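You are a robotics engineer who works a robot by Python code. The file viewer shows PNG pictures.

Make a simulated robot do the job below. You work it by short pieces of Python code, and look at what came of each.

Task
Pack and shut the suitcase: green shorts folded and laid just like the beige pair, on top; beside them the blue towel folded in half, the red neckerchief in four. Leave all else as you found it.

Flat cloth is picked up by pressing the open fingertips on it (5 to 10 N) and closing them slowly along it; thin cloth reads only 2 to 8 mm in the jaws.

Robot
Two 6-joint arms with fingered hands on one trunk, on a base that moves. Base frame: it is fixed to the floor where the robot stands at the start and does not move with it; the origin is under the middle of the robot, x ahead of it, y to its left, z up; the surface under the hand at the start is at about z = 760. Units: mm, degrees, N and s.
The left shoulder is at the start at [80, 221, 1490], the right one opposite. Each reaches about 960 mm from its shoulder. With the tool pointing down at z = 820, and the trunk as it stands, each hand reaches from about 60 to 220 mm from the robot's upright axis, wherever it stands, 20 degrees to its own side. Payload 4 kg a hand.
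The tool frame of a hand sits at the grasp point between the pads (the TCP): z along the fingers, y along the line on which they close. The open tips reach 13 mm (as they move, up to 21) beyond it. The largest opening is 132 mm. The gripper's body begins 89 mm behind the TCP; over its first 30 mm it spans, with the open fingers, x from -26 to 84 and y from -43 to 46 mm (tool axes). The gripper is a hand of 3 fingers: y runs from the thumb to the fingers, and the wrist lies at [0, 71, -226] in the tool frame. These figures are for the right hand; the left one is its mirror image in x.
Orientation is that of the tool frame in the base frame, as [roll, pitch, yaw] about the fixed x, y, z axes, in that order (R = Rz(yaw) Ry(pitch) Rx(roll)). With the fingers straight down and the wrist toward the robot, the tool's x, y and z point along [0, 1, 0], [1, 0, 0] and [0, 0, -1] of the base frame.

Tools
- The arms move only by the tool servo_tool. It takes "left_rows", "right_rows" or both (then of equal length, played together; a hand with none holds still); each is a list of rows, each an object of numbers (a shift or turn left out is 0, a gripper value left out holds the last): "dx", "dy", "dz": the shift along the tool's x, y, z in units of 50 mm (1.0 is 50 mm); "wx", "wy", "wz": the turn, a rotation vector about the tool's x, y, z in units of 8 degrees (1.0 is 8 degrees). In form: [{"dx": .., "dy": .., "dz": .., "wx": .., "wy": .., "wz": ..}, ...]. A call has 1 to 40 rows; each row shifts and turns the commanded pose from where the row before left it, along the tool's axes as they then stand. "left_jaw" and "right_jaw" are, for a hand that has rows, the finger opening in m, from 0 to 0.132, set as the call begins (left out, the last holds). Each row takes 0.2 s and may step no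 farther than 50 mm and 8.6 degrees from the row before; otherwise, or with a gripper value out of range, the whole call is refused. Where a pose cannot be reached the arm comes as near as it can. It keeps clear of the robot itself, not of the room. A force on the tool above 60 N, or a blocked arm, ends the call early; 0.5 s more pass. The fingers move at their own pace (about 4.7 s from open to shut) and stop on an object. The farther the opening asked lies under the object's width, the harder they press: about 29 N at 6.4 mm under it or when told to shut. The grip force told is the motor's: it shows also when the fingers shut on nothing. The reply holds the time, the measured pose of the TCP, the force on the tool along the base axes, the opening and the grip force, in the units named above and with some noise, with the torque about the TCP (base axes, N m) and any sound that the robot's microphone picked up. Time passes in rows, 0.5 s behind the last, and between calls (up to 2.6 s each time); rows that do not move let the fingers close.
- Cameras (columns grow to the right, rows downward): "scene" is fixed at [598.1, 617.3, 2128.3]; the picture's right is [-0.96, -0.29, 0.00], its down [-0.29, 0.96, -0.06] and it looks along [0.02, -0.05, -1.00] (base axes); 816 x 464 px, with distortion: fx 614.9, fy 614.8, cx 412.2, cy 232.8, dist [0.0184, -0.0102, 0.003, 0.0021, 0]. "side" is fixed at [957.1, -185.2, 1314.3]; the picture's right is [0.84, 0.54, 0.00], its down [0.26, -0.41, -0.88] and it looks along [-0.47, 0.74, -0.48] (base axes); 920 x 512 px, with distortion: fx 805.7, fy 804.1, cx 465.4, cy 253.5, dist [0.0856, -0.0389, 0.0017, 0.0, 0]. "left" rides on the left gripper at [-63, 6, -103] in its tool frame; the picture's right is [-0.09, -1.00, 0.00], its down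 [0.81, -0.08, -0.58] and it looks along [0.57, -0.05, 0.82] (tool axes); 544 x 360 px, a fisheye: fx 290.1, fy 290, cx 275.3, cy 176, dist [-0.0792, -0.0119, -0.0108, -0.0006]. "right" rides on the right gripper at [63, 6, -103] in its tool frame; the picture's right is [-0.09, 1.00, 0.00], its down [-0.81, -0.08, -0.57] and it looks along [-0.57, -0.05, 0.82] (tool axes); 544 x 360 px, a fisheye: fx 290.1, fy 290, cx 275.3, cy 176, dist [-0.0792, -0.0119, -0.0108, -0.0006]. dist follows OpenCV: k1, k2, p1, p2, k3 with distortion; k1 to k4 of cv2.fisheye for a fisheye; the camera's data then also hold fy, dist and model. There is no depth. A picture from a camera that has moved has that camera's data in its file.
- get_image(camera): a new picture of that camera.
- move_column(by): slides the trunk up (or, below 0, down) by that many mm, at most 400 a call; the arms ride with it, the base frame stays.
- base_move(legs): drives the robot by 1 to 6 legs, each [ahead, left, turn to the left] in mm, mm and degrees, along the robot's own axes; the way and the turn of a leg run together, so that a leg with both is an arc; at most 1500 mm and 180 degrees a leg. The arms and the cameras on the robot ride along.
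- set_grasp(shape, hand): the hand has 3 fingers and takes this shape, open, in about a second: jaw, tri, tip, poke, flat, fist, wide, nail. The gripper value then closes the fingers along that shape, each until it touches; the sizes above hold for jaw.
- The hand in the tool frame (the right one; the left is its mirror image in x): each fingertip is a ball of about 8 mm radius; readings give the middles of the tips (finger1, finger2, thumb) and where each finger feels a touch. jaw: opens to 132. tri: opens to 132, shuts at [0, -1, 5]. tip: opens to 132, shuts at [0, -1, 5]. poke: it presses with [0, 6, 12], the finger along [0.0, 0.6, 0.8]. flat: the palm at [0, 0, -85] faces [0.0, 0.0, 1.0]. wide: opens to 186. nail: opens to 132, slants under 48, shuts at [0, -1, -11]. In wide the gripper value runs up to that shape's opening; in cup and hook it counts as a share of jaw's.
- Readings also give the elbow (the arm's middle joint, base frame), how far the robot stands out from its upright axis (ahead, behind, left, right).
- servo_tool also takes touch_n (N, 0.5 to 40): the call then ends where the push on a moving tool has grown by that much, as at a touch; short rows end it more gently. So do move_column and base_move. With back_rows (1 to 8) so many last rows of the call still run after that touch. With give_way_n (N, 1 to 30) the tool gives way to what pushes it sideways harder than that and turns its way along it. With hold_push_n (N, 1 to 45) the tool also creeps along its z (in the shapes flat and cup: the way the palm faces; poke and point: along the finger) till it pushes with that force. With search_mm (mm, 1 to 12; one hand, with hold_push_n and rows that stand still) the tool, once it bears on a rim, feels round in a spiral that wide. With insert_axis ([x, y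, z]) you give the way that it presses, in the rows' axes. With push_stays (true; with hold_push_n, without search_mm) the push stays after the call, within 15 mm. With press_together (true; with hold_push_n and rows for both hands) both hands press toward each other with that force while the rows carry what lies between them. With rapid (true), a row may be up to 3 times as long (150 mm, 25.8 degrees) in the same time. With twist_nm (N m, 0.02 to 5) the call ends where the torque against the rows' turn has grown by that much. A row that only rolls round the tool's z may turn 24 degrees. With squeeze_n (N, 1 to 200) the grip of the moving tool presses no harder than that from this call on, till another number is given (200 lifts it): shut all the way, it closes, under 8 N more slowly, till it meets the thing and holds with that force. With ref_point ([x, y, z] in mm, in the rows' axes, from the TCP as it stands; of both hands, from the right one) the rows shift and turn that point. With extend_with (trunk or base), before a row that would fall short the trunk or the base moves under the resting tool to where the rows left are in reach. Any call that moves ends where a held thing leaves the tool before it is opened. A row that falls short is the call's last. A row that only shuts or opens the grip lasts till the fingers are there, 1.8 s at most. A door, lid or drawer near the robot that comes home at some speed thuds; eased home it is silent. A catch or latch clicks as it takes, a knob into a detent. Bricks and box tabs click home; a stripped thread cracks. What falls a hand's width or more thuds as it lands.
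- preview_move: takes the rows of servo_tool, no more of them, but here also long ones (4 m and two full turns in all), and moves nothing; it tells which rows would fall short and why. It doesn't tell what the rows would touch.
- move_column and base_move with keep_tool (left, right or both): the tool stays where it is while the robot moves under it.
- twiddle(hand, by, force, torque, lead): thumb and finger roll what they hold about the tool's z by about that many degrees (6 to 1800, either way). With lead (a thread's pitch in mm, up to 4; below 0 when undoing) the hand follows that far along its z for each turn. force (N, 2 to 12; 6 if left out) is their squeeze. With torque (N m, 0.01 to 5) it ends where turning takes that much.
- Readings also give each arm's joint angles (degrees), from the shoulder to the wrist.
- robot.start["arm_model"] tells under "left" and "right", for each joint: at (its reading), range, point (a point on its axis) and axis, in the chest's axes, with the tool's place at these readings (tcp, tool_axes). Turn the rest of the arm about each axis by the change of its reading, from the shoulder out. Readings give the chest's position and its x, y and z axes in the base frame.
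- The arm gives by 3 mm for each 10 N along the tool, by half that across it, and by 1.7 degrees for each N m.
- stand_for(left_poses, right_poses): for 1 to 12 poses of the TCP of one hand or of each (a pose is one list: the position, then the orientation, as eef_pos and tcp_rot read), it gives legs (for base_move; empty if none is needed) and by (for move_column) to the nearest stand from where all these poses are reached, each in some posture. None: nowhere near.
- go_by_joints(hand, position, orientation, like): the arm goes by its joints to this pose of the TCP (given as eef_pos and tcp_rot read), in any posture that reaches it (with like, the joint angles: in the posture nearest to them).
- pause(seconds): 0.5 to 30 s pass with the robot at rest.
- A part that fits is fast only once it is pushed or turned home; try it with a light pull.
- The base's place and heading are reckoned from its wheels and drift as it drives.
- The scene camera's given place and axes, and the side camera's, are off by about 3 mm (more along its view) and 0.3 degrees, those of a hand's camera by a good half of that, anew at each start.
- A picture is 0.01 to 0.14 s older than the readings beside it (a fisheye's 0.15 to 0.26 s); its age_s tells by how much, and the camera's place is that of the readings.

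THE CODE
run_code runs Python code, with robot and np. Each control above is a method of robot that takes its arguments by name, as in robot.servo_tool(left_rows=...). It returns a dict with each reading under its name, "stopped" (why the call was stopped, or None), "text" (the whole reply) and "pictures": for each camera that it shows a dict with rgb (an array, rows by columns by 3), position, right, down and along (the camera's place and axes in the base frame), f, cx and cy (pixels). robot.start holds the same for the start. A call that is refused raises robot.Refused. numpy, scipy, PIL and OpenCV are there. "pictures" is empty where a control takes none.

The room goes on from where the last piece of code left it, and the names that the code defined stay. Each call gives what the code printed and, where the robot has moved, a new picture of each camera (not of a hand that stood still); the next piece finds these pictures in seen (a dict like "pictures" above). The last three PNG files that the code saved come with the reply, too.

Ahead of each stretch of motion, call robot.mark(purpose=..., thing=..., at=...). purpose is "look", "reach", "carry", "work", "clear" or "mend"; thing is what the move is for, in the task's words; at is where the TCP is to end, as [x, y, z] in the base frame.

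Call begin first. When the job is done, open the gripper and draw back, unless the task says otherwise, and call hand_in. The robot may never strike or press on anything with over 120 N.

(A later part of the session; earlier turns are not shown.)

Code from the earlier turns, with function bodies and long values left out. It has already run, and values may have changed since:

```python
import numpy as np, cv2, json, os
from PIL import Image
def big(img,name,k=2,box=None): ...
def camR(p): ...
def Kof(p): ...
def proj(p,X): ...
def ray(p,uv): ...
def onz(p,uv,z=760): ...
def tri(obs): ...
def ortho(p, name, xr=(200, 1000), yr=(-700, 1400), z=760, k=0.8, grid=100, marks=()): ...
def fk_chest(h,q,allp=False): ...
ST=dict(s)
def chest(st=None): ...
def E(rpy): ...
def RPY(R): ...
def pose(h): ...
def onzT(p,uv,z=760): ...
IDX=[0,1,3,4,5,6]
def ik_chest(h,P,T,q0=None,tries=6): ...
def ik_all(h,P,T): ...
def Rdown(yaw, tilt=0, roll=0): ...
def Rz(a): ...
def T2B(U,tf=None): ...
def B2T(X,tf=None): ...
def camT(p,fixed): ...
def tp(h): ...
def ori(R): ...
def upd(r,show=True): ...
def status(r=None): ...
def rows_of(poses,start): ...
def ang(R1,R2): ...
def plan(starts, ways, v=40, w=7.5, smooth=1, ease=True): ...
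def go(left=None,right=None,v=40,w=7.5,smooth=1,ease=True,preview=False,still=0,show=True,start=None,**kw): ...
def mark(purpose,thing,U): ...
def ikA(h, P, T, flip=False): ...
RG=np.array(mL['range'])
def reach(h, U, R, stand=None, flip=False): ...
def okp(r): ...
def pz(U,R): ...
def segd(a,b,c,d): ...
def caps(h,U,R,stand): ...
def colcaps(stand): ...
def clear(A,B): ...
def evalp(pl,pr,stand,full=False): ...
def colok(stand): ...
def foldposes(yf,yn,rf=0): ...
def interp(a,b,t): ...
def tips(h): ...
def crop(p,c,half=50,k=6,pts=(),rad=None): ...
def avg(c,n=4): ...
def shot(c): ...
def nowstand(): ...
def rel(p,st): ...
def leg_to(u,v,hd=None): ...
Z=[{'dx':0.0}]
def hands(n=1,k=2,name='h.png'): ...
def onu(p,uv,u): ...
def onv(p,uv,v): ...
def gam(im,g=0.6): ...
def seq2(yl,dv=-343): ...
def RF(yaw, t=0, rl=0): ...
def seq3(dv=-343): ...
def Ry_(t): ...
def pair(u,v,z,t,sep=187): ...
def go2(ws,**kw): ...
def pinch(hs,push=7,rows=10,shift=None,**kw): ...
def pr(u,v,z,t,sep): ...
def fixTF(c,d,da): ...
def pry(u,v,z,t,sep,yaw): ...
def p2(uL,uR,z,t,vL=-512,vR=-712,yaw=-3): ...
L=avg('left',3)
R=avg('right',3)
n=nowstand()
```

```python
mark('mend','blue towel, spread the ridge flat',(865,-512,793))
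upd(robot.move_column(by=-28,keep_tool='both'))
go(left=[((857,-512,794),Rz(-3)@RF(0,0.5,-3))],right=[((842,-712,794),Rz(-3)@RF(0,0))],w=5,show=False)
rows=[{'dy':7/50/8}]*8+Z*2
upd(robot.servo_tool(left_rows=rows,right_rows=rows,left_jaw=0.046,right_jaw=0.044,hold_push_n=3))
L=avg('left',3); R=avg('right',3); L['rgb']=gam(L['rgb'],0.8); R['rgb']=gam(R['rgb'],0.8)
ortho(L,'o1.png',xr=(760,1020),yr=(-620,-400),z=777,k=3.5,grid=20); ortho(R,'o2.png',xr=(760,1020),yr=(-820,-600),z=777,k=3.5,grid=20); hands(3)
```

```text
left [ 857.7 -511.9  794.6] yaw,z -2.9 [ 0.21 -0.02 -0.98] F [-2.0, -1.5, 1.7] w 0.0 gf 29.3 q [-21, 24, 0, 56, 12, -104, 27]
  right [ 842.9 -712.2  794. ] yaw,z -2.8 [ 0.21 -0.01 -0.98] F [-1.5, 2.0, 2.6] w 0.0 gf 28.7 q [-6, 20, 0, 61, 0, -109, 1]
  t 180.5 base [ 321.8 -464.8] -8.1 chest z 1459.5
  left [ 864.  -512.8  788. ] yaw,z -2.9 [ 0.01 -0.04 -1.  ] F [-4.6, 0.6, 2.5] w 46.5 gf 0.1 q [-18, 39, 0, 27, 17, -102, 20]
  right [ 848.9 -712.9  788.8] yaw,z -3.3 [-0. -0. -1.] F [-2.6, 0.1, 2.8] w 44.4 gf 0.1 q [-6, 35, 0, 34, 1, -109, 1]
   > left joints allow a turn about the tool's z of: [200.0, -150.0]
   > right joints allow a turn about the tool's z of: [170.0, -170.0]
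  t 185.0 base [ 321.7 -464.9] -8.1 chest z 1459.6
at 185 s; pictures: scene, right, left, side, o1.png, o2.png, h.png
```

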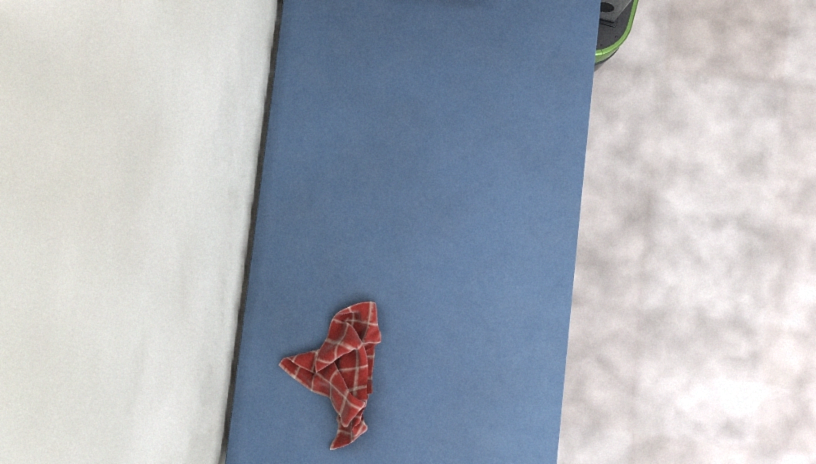

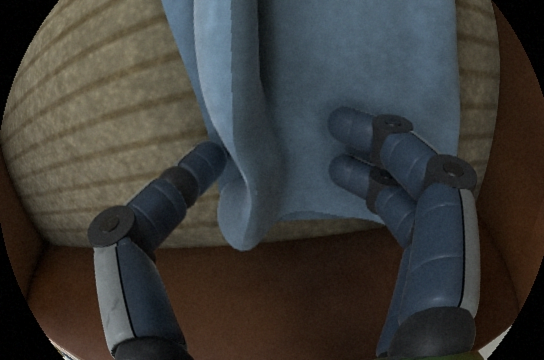

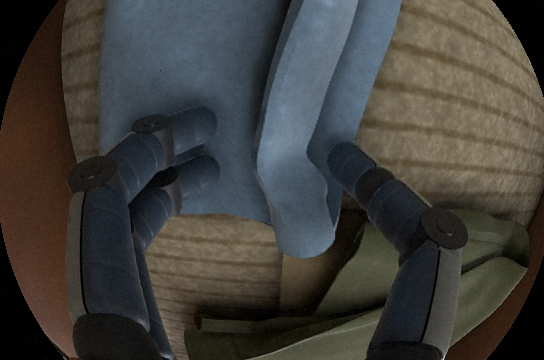

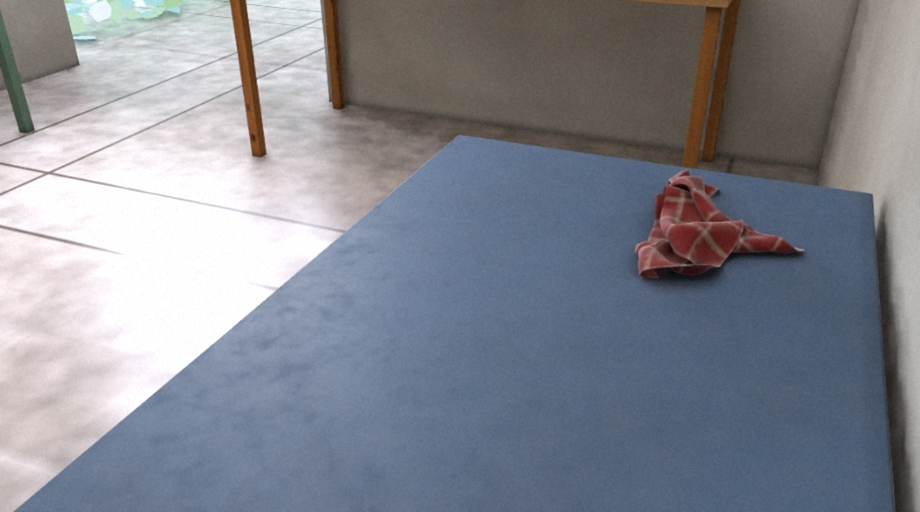

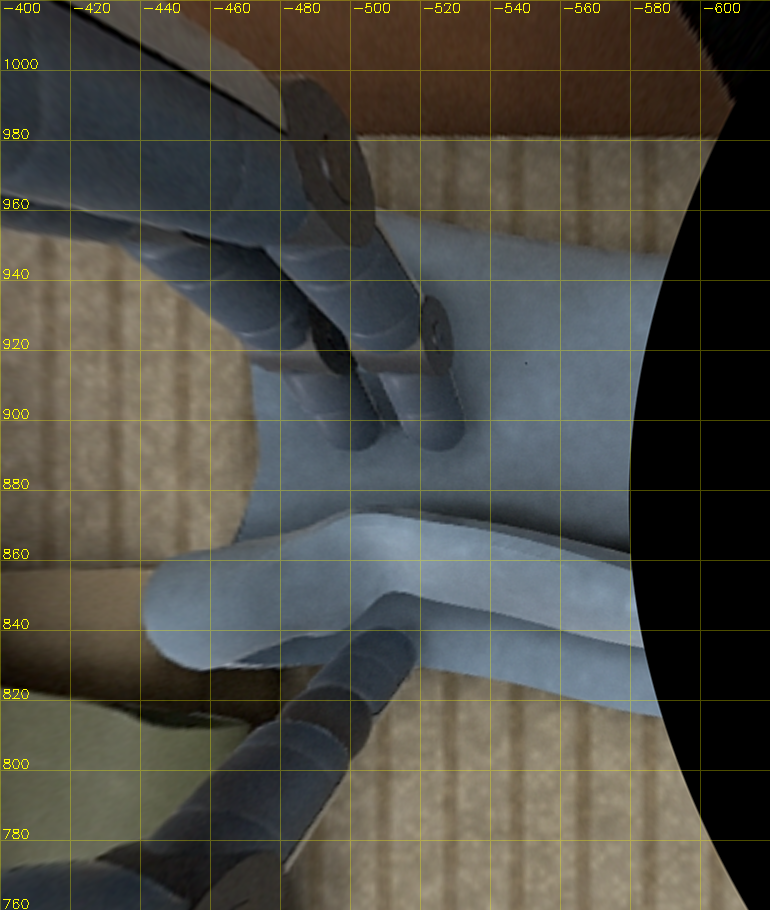

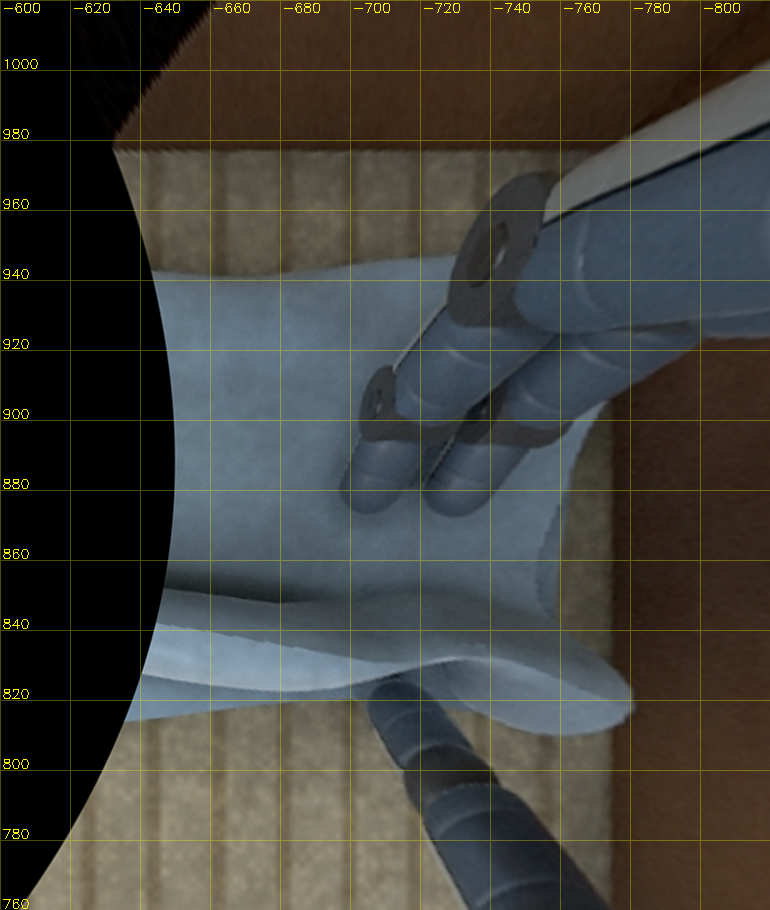

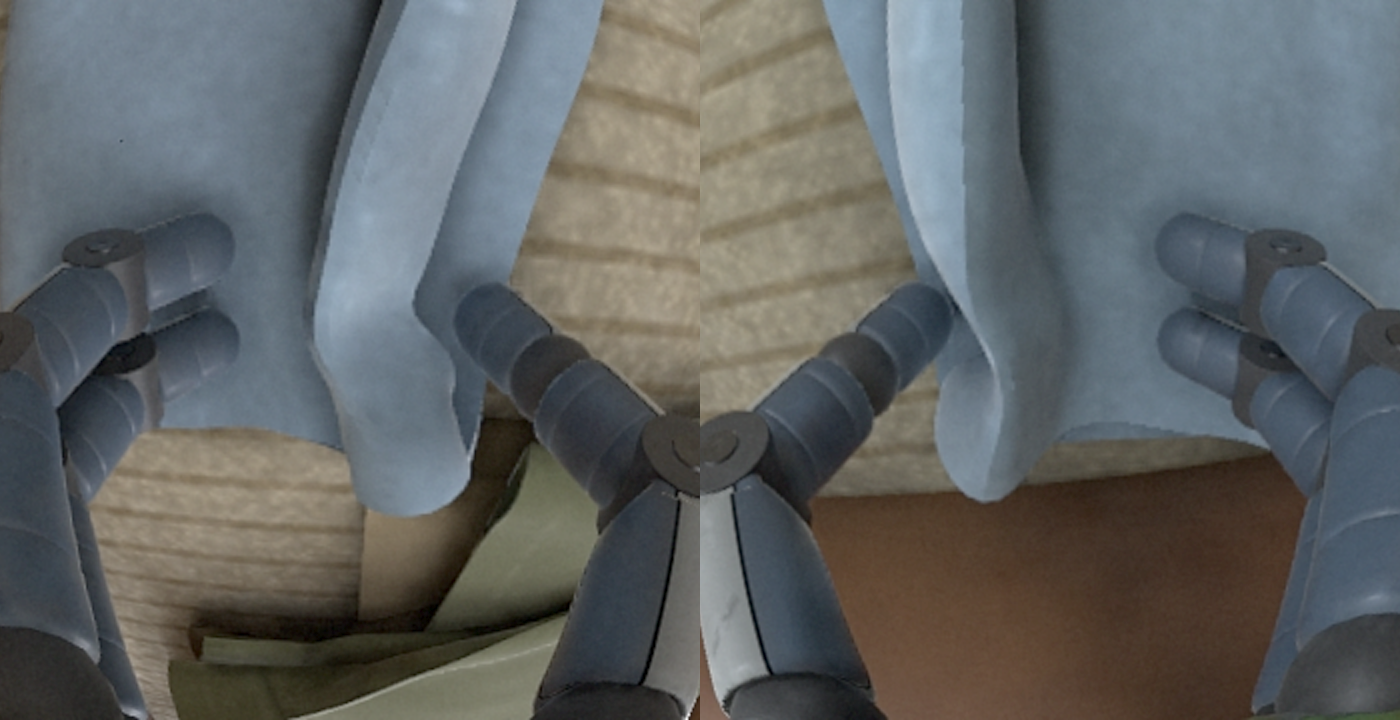

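```python
go(left=[((865,-513,791),None),((868,-513,790),None),((868,-513,787.5),None)],right=[((850,-713,792),None),((855,-713,791),None),((855,-713,788),None)],v=3,smooth=0,ease=False,show=False)
rows=[{'dy':15/50/6}]*6+Z
r=robot.preview_move(left_rows=rows,right_rows=rows); print(r['text'])
upd(robot.servo_tool(left_rows=rows,right_rows=rows,left_jaw=0.076,right_jaw=0.074,hold_push_n=5))
L=avg('left',3); R=avg('right',3); L['rgb']=gam(L['rgb'],0.8); R['rgb']=gam(R['rgb'],0.8)
ortho(L,'o1.png',xr=(760,1020),yr=(-620,-400),z=777,k=3.5,grid=20); ortho(R,'o2.png',xr=(760,1020),yr=(-820,-600),z=777,k=3.5,grid=20); hands(3)
```

```text
left hand would fall short: row 4, 6 (row 4: the arm is stretched; short by 4.0 mm and 0.0 degrees; the last pose is in reach with the trunk moved by -50.0 mm; with extend_with the robot looks for a place from which the rows are in reach)
right hand would fall short: row 5 (row 5: the arm is stretched; short by 4.0 mm and 0.0 degrees; no clear posture reaches the last pose from here; it does with the base 212.0 mm ahead and -212.0 to the left; it does with the tool turned by [24.0, -18.0, 0.0] degrees about the base axes; with extend_with the robot looks for a place from which the rows are in reach)
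left fingertips at the last pose, as now bent (base frame): [[1006.0, -326.0, 785.0], [1004.0, -303.0, 781.0], [941.0, -324.0, 783.0]]
right fingertips at the last pose, as now bent (base frame): [[1028.0, -502.0, 783.0], [1031.0, -525.0, 783.0], [969.0, -522.0, 784.0]]
  left [ 871.9 -513.3  787.1] yaw,z -2.9 [ 0.01 -0.05 -1.  ] F [-3.2, 0.5, 1.2] w 81.2 gf 0.0 q [-18, 45, 0, 15, 16, -96, 18]
  right [ 861.3 -712.7  787.1] yaw,z -3.3 [ 0. -0. -1.] F [-1.9, 0.2, 3.3] w 78.4 gf 0.2 q [-6, 40, 0, 24, 1, -104, 1]
   > left hand out of reach, approached as far as the arm can: row 2 (row 2: the arm is stretched; short by 1.0 mm and 0.0 degrees)
   > left joints allow a turn about the tool's z of: [0.0, -150.0]
   > right joints allow a turn about the tool's z of: [170.0, -170.0]
  t 187.6 base [ 321.8 -464.8] -8.1 chest z 1459.6
at 189 s; pictures: scene, right, left, side, o1.png, o2.png, h.png
```

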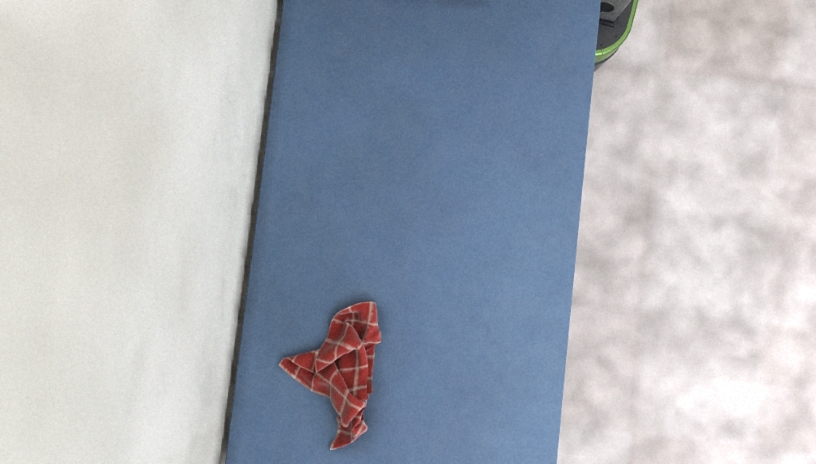

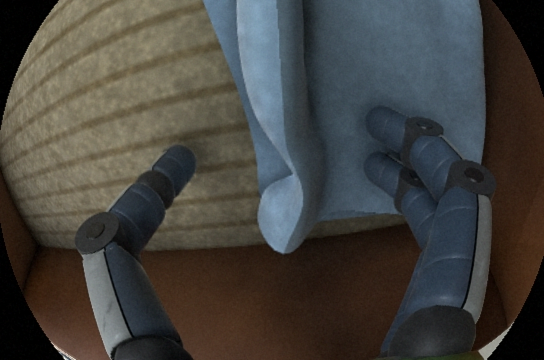

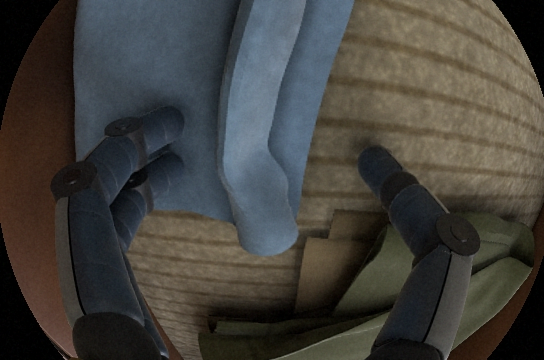

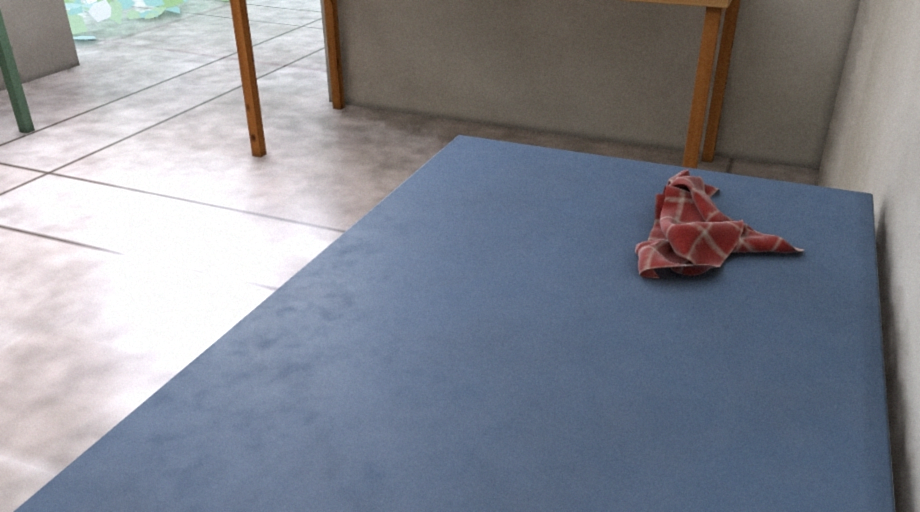

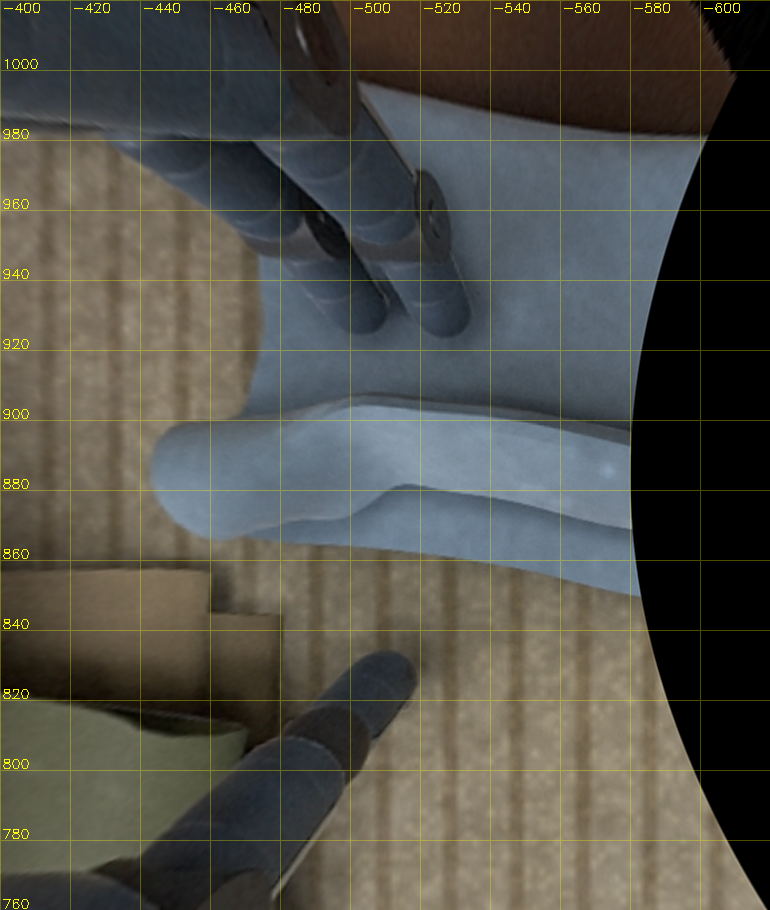

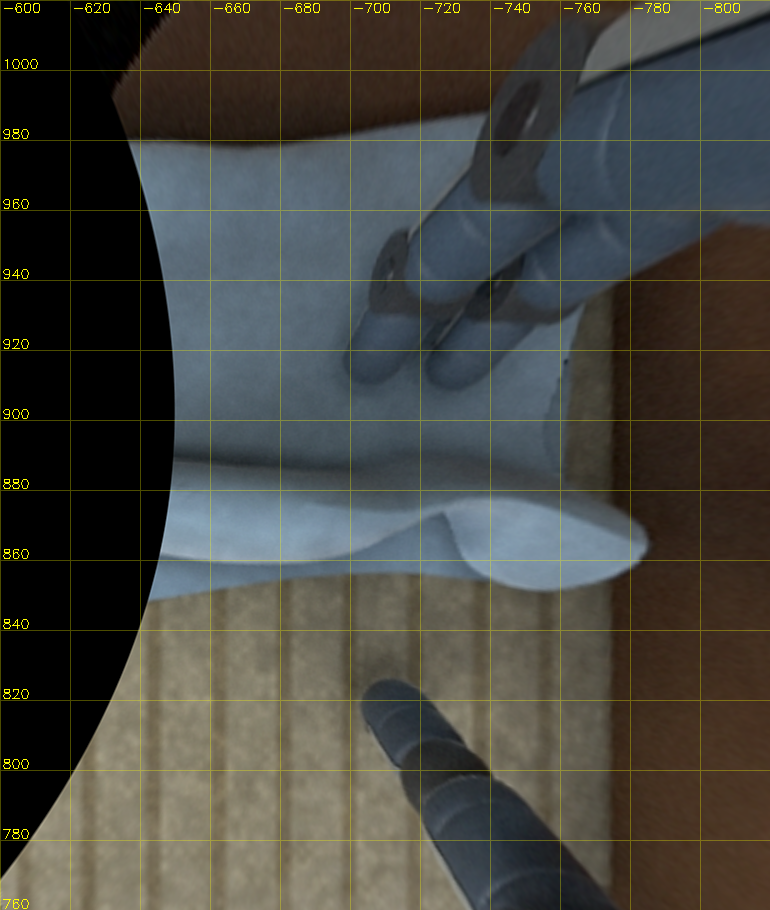

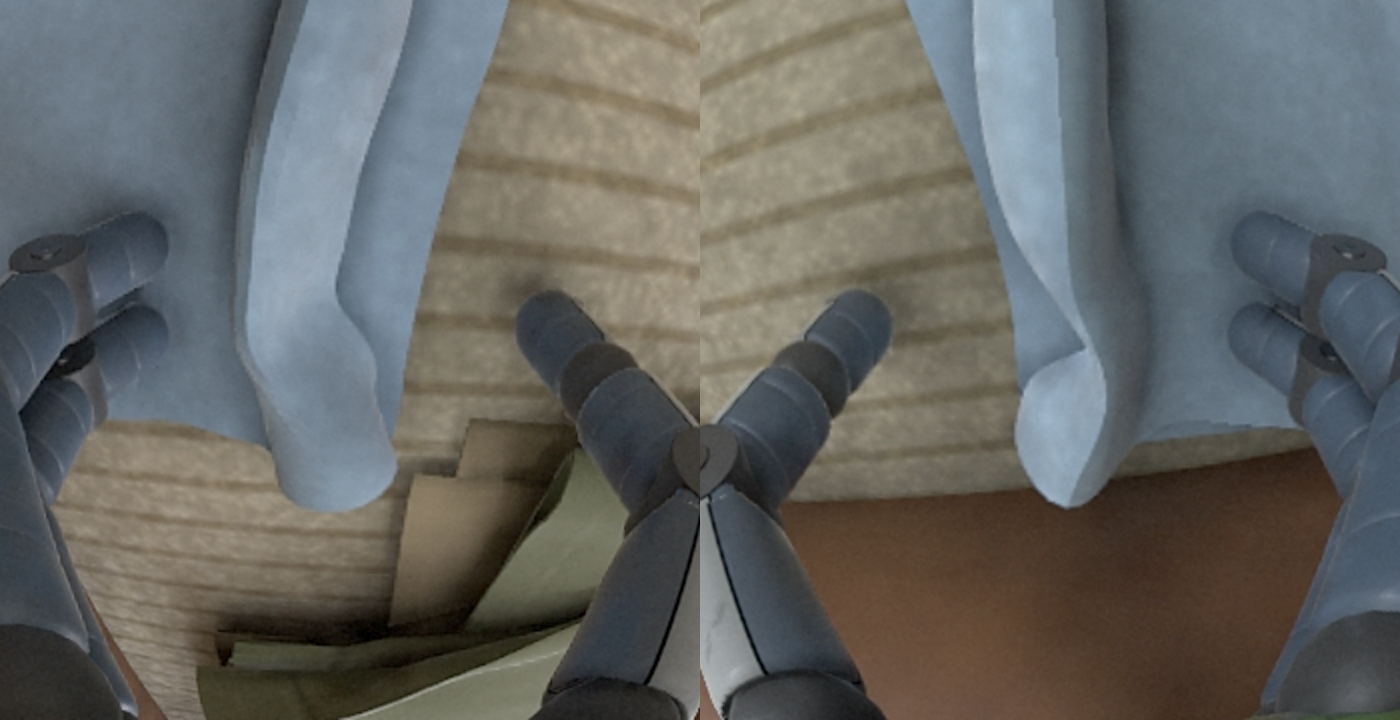

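```python
status()
```

```text
left [ 871.9 -513.3  787.1] yaw,z -2.9 [ 0.01 -0.05 -1.  ] F [-3.2, 0.5, 1.2] w 81.2 gf 0.0 q [-18, 45, 0, 15, 16, -96, 18]
  right [ 861.3 -712.7  787.1] yaw,z -3.3 [ 0. -0. -1.] F [-1.9, 0.2, 3.3] w 78.4 gf 0.2 q [-6, 40, 0, 24, 1, -104, 1]
  t 187.6 base [ 321.8 -464.8] -8.1 chest z 1459.6
at 189 s; pictures: none, as the robot has not moved
```

```python
ps=avg('scene',6); pd=avg('side',6)
big(ps['rgb'],'a.png',2); big(pd['rgb'],'b.png',2); hands(2,2,'c.png')
```

```text
at 189 s; pictures: a.png, b.png, c.png
```

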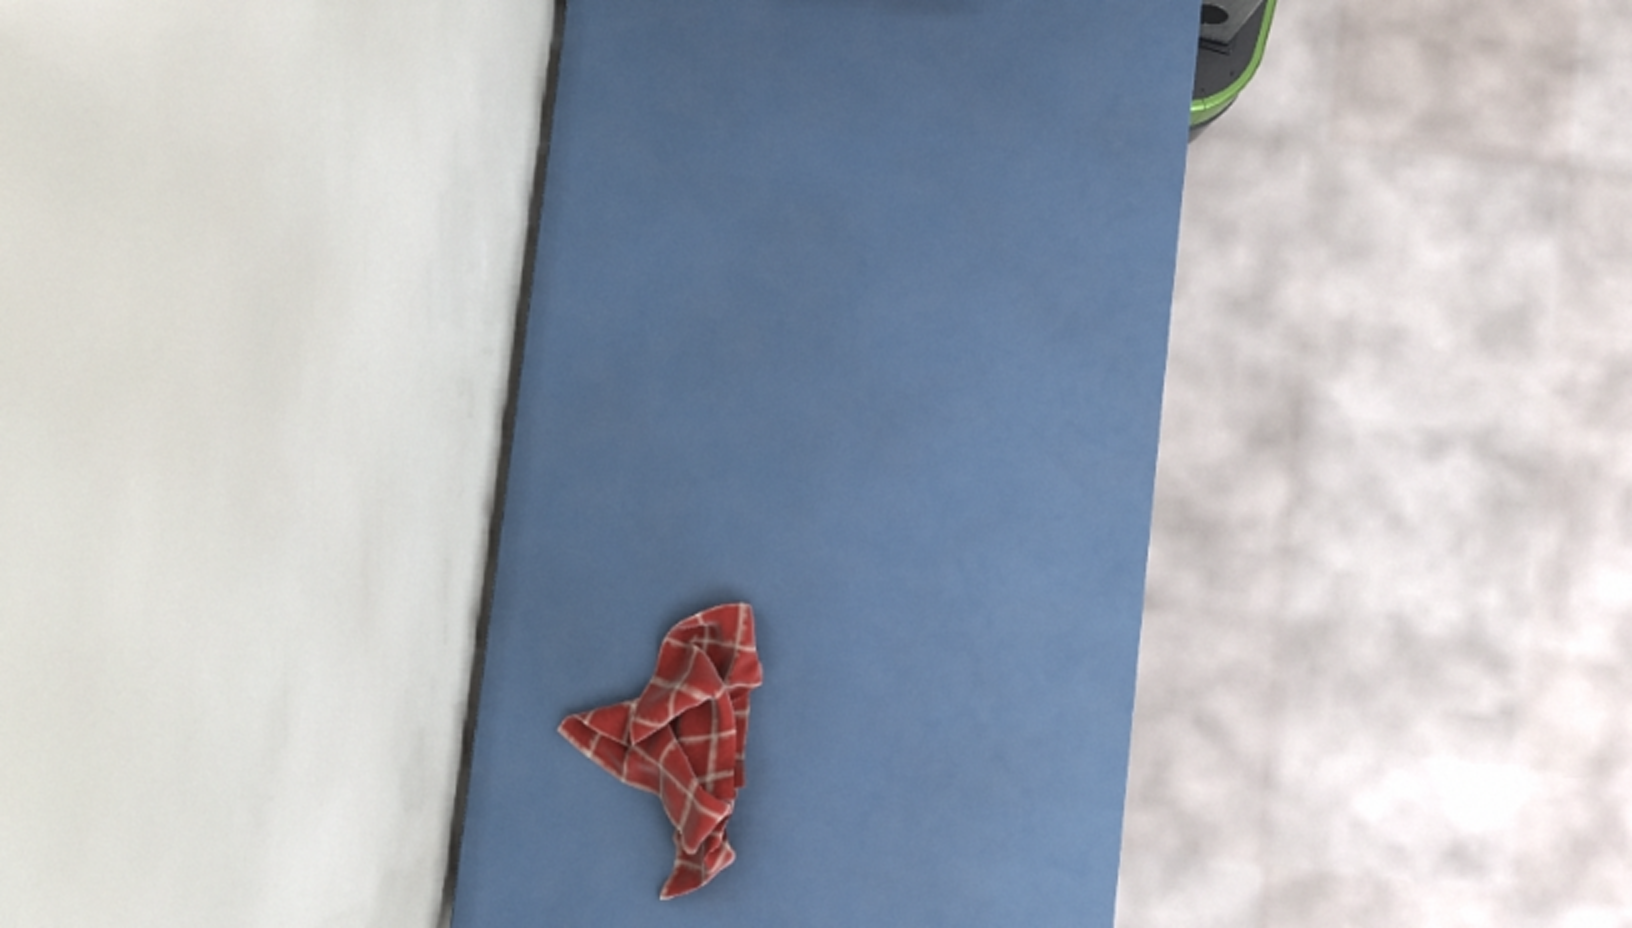

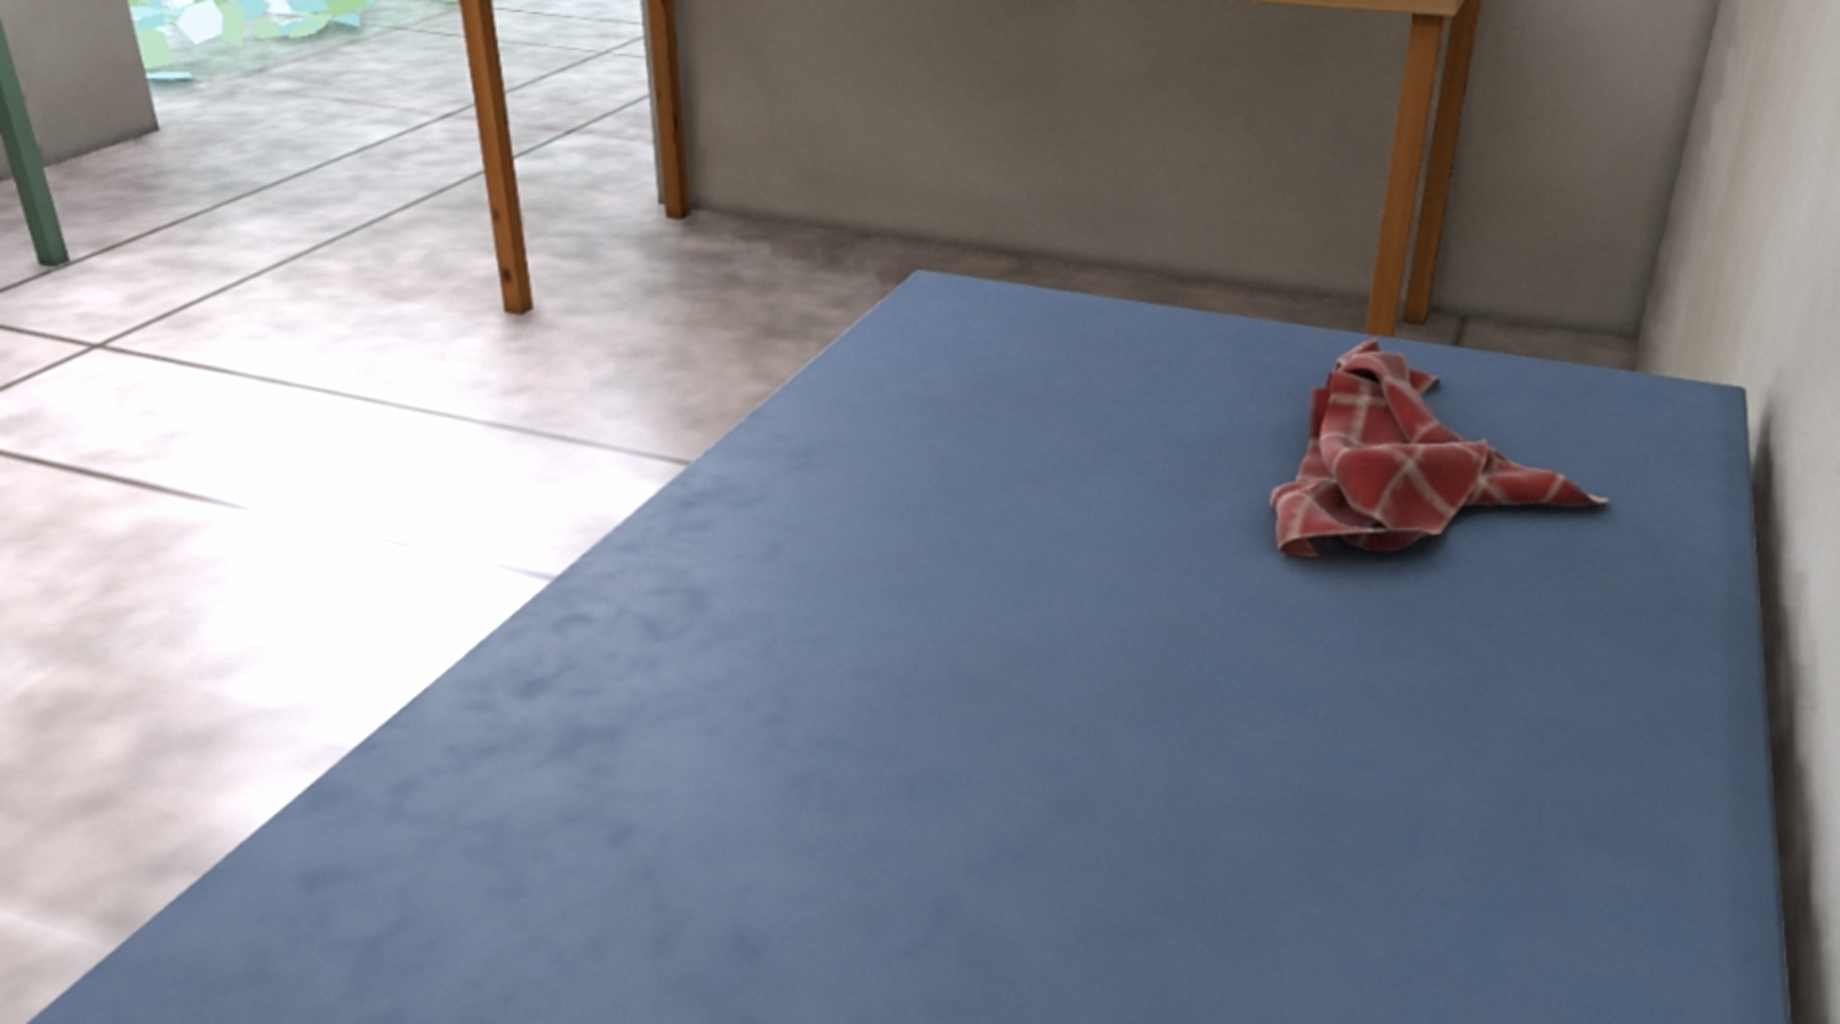

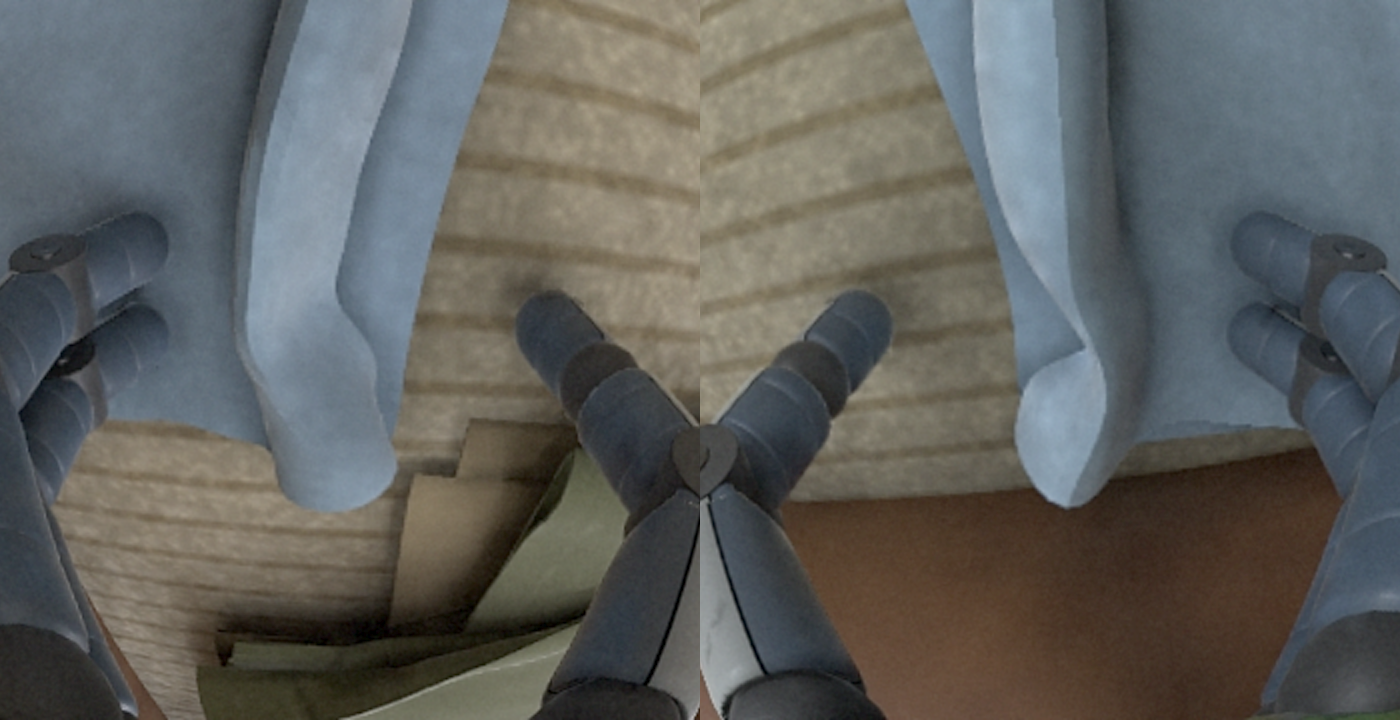

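```python
print(nowstand())
n=nowstand()
for du in (0,25):
  for cz in (1460,1440,1420,1400):
    s=(n[0]+du,n[1],n[2],cz); out=[]
    for (uL,uR,z) in ((910,897,820),(912,899,787),(890,877,787),(890,877,830)):
        pl_,pr_=p2(uL,uR,z,2,-495,-690)
        out.append((reach('left',*pl_,s)[0],reach('right',*pr_,s)[0]))
    print(du,cz,out)
print(RG, IDX)
print(ST['left_fingertips'],ST['right_fingertips'])
print(ST['text'])
```

```text
(np.float64(321.7634336249274), np.float64(-464.8296780099178), -8.1, 1459.6)
0 1460 [(-99, -99), (-99, -99), (-99, -99), (5.3, 2.0)]
0 1440 [(5.8, 5.3), (-99, -99), (0.3, 4.0), (0.2, -3.0)]
0 1420 [(1.8, -0.9), (-99, -99), (6.1, 2.9), (-4.1, -7.4)]
0 1400 [(-2.9, -5.7), (6.3, 3.6), (0.9, -2.3), (-7.9, -11.3)]
25 1460 [(7.0, 3.6), (-99, -99), (7.9, 8.4), (0.8, -2.9)]
25 1440 [(1.7, -1.7), (3.7, 6.8), (6.4, 2.5), (-3.3, -7.1)]
25 1420 [(-2.8, -6.1), (5.4, 2.1), (1.5, -2.3), (-7.1, -11.0)]
25 1400 [(-6.7, -10.2), (0.4, -2.9), (-2.7, -6.5), (-10.6, -14.6)]
[[-107.  107.]
 [ -66.  124.]
 [   0.    0.]
 [   2.  147.]
 [-164.  164.]
 [-115.  115.]
 [-172.  172.]] [0, 1, 3, 4, 5, 6]
[[-11.9, 54.2, 4.5], [12.3, 54.5, 5.0], [-0.1, -47.1, 4.0]] [[11.8, 53.2, 4.0], [-12.8, 51.8, 4.7], [0.1, -46.5, 3.8]]
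time_s: 187.6
left_eef_pos: [962.9, -320.8, 787.1]
left_tcp_rot: [179.4, 2.6, 98.3]
left_contact_force: [-3.2, 0.5, 1.2]
left_moment: [-0.21, -0.45, 0.0]
left_gripper_width: 81.2
left_gripper_force: 0.0
left_shape: jaw
left_fingertips: [[-11.9, 54.2, 4.5], [12.3, 54.5, 5.0], [-0.1, -47.1, 4.0]]
left_joint angles: [-17.9, 44.9, 0.0, 14.7, 16.3, -95.7, 18.4]
left_elbow: [760.0, -231.0, 1221.0]
left hand out of reach, approached as far as the arm can: row 2 (row 2: the arm is stretched; short by 1.0 mm and 0.0 degrees)
right_eef_pos: [991.2, -518.5, 787.1]
right_tcp_rot: [179.8, 0.2, 97.9]
right_contact_force: [-1.9, 0.2, 3.3]
right_moment: [-0.07, -0.15, -0.01]
right_gripper_width: 78.4
right_gripper_force: 0.2
right_shape: jaw
right_fingertips: [[11.8, 53.2, 4.0], [-12.8, 51.8, 4.7], [0.1, -46.5, 3.8]]
right_joint angles: [-6.0, 40.3, 0.0, 23.7, 0.7, -103.7, 1.3]
right_elbow: [771.0, -554.0, 1198.0]
left joints allow a turn about the tool's z of: [0.0, -150.0]
right joints allow a turn about the tool's z of: [170.0, -170.0]
trunk travel left (down, up): [-713.0, 127.0]
robot x, y, heading: [413.8, -380.1, 3.1]
stands out: [700.0, 290.0, 310.0, 300.0]
chest position: [413.9, -381.7, 1459.6]
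chest axes: [[0.9985, 0.0547, -0.0022], [-0.0547, 0.9985, 0.0003], [0.0022, -0.0002, 1.0]]
at 189 s; pictures: none, as the robot has not moved
```

```python
A_l,A_r=avg('left',3),avg('right',3)
def Pth(u,v,z,t,w,yaw=-3):
    R=Rz(yaw)@RF(0,t); return (np.array([u,v,z],float)-R@np.array([0,-(w/2+9),4.]),R)
n=nowstand()
for cz in (1460,1440):
  for t in (8,12):
    s=(n[0],n[1],n[2],cz)
    print(cz,t,[(reach('left',*Pth(uL,-497,z,t,50),s)[0],reach('right',*Pth(uR,-690,z,t,50),s)[0]) for uL,uR,z in((865,852,812),(882,868,783),(835,828,783))])
```

```text
1460 8 [(8.9, 5.5), (-99, -99), (11.2, 8.2)]
1460 12 [(8.9, 5.7), (9.8, 14.0), (11.7, 8.7)]
1440 8 [(4.3, 1.0), (6.3, 10.4), (6.6, 3.6)]
1440 12 [(4.9, 1.7), (13.7, 10.4), (7.5, 4.6)]
at 189 s; pictures: none, as the robot has not moved
```

```python
mark('mend','blue towel',Pth(865,-497,812,11,50)[0])
PL,RL=tp('left'); PR,RR=tp('right')
r=go(left=[(PL+[-4,0,20],Rz(-3)@RF(0,3)),Pth(852,-500,814,11,72)],right=[(PR+[-4,0,20],Rz(-3)@RF(0,3)),Pth(842,-690,814,11,72)],v=15,left_jaw=0.066,right_jaw=0.066,still=1)
print(tips('left').round(),tips('right').round())
B_l,B_r=avg('left',3),avg('right',3)
big(gam(B_l['rgb'],0.75),'a.png',2.5); big(gam(B_r['rgb'],0.75),'b.png',2.5)
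```

```text
left [ 895.6 -501.3  826.1] yaw,z -3.0 [ 0.19 -0.01 -0.98] F [-1.2, 0.8, -0.9] w 65.8 gf 0.0 q [-18, 29, 0, 53, 12, -108, 24]
  right [ 884.8 -692.2  827. ] yaw,z -3.1 [ 0.18 -0.01 -0.98] F [0.1, 0.1, -0.1] w 65.1 gf 0.0 q [-8, 28, 0, 55, 2, -112, 3]
   > left joints allow a turn about the tool's z of: [200.0, -140.0]
   > right joints allow a turn about the tool's z of: [170.0, -180.0]
  t 190.8 base [ 321.8 -464.8] -8.1 chest z 1459.6
[[ 936. -516.  828.]
 [ 938. -492.  828.]
 [ 855. -499.  814.]] [[ 927. -683.  830.]
 [ 926. -706.  830.]
 [ 845. -690.  815.]]
at 191 s; pictures: scene, right, left, side, a.png, b.png
```

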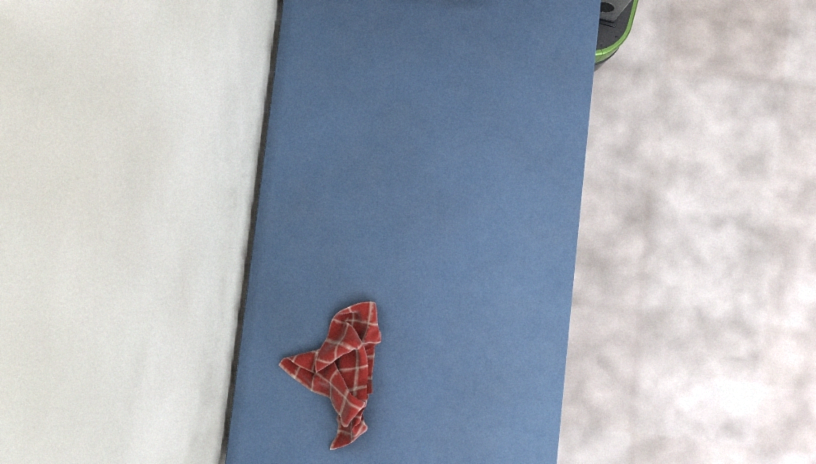

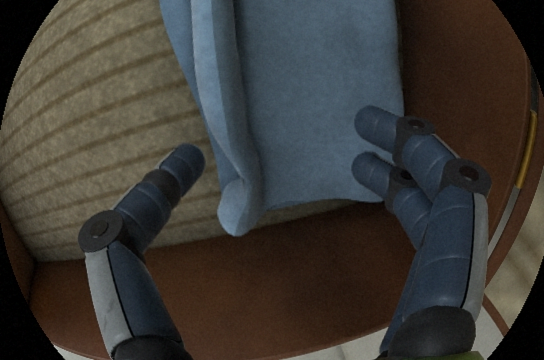

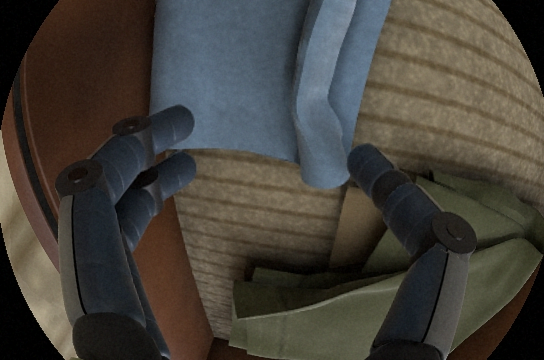

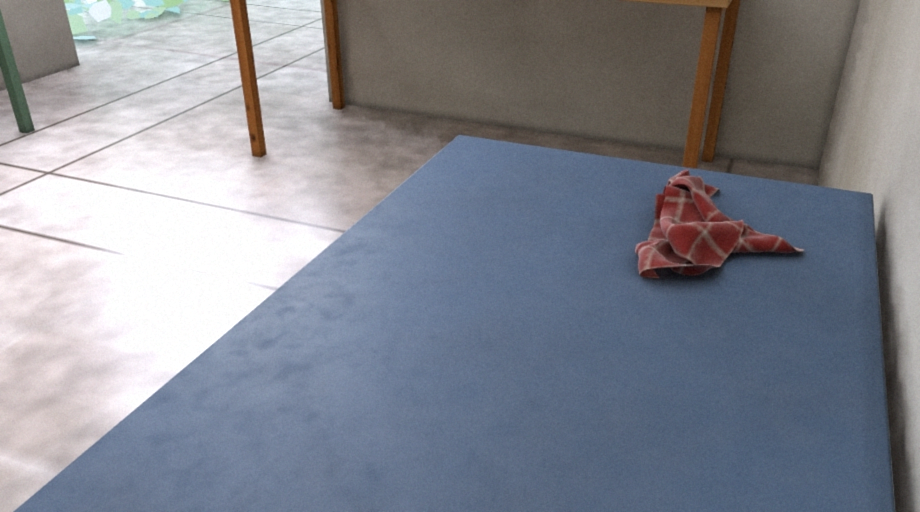

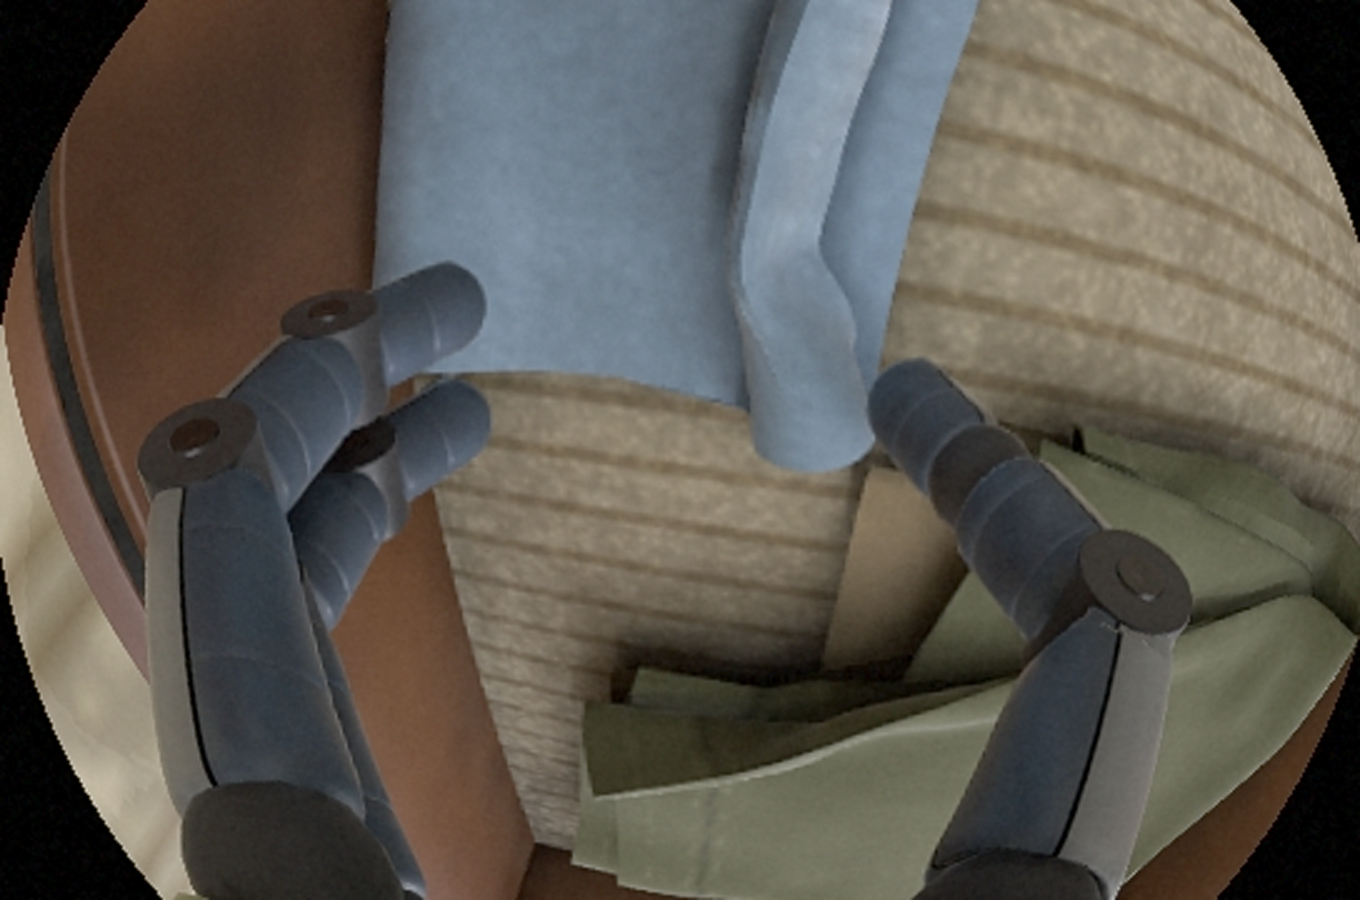

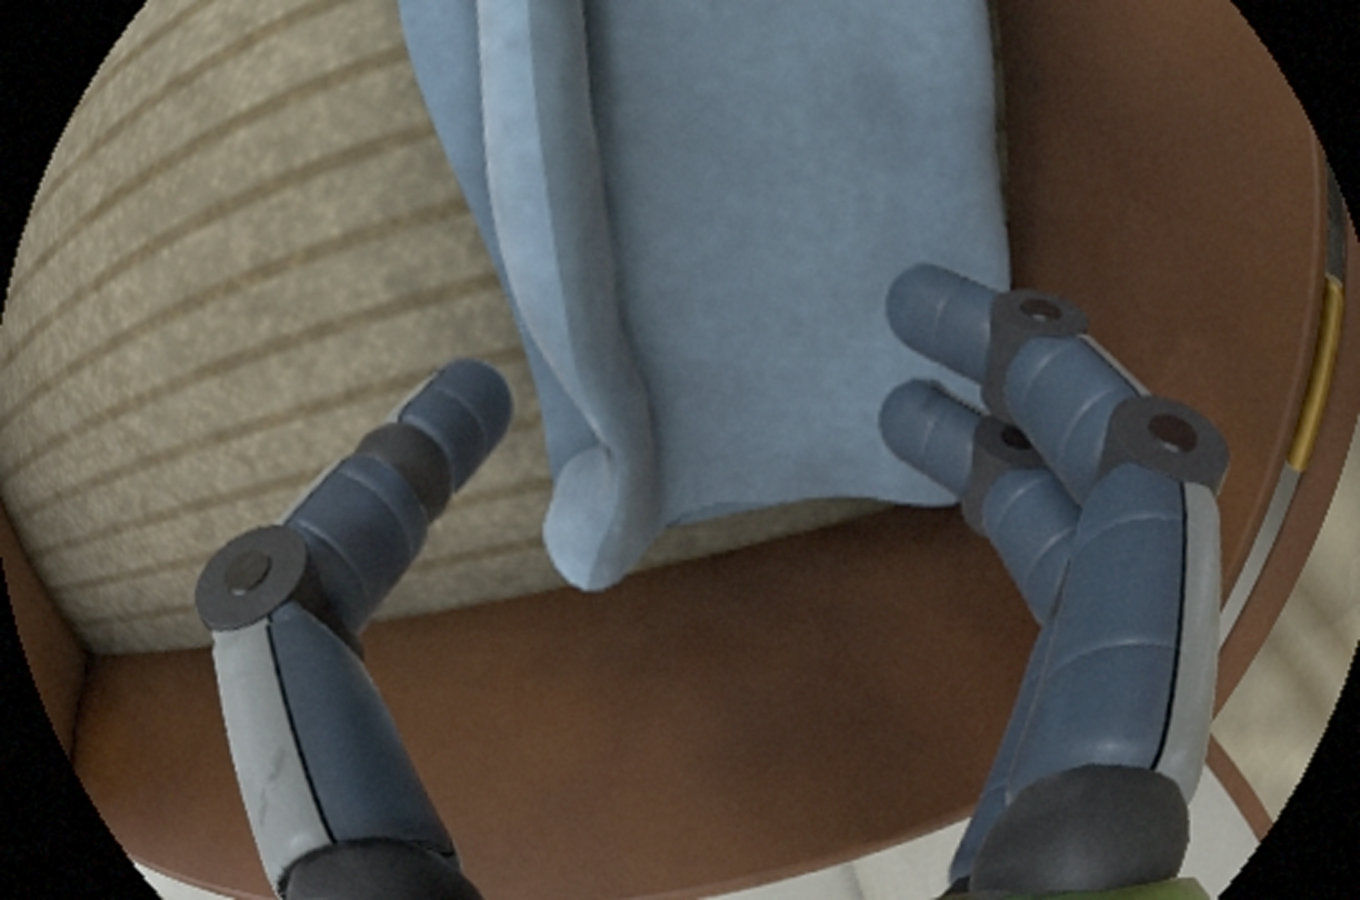

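```python
def og(p,z,xr=(830,930),yr=(-790,-440),k=4):
    im=ortho(p,None,xr,yr,z,k,0); im=gam(im,0.75).copy()
    for x in range(int(np.ceil(xr[0]/20)*20),xr[1]+1,20):
        r=int((xr[1]-x)*k); cv2.line(im,(0,r),(25,r),(255,255,0),1); cv2.putText(im,str(x),(27,r+4),0,0.4,(255,255,0),1)
        for y in range(int(np.ceil(yr[0]/20)*20),yr[1]+1,20): cv2.circle(im,(int((yr[1]-y)*k),r),1,(255,255,0),-1)
    for y in range(int(np.ceil(yr[0]/20)*20),yr[1]+1,20):
        c=int((yr[1]-y)*k); cv2.putText(im,str(y),(c-15,12),0,0.4,(255,255,0),1)
    return im
Image.fromarray(np.vstack([og(A_l,778),og(B_l,778)])).save('a.png')
Image.fromarray(np.vstack([og(A_r,778),og(B_r,778)])).save('b.png')
print(A_l['position'],B_l['position'],A_r['position'],B_r['position'])
Image.fromarray(np.hstack([cv2.resize(gam(p['rgb'],0.75)[60:260,200:340],None,fx=3,fy=3,interpolation=cv2.INTER_CUBIC) for p in (A_l,A_r)]+[cv2.resize(gam(B_l['rgb'],0.75)[30:230,250:390],None,fx=3,fy=3,interpolation=cv2.INTER_CUBIC),cv2.resize(gam(B_r['rgb'],0.75)[60:260,160:300],None,fx=3,fy=3,interpolation=cv2.INTER_CUBIC)])).save('c.png')
```

```text
[ 877.39292203 -573.21621599  892.2       ] [ 879.78885293 -564.71977467  927.9       ] [ 873.36139106 -649.17987018  889.5       ] [ 875.34145974 -628.36811081  928.5       ]
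at 191 s; pictures: a.png, b.png, c.png
```

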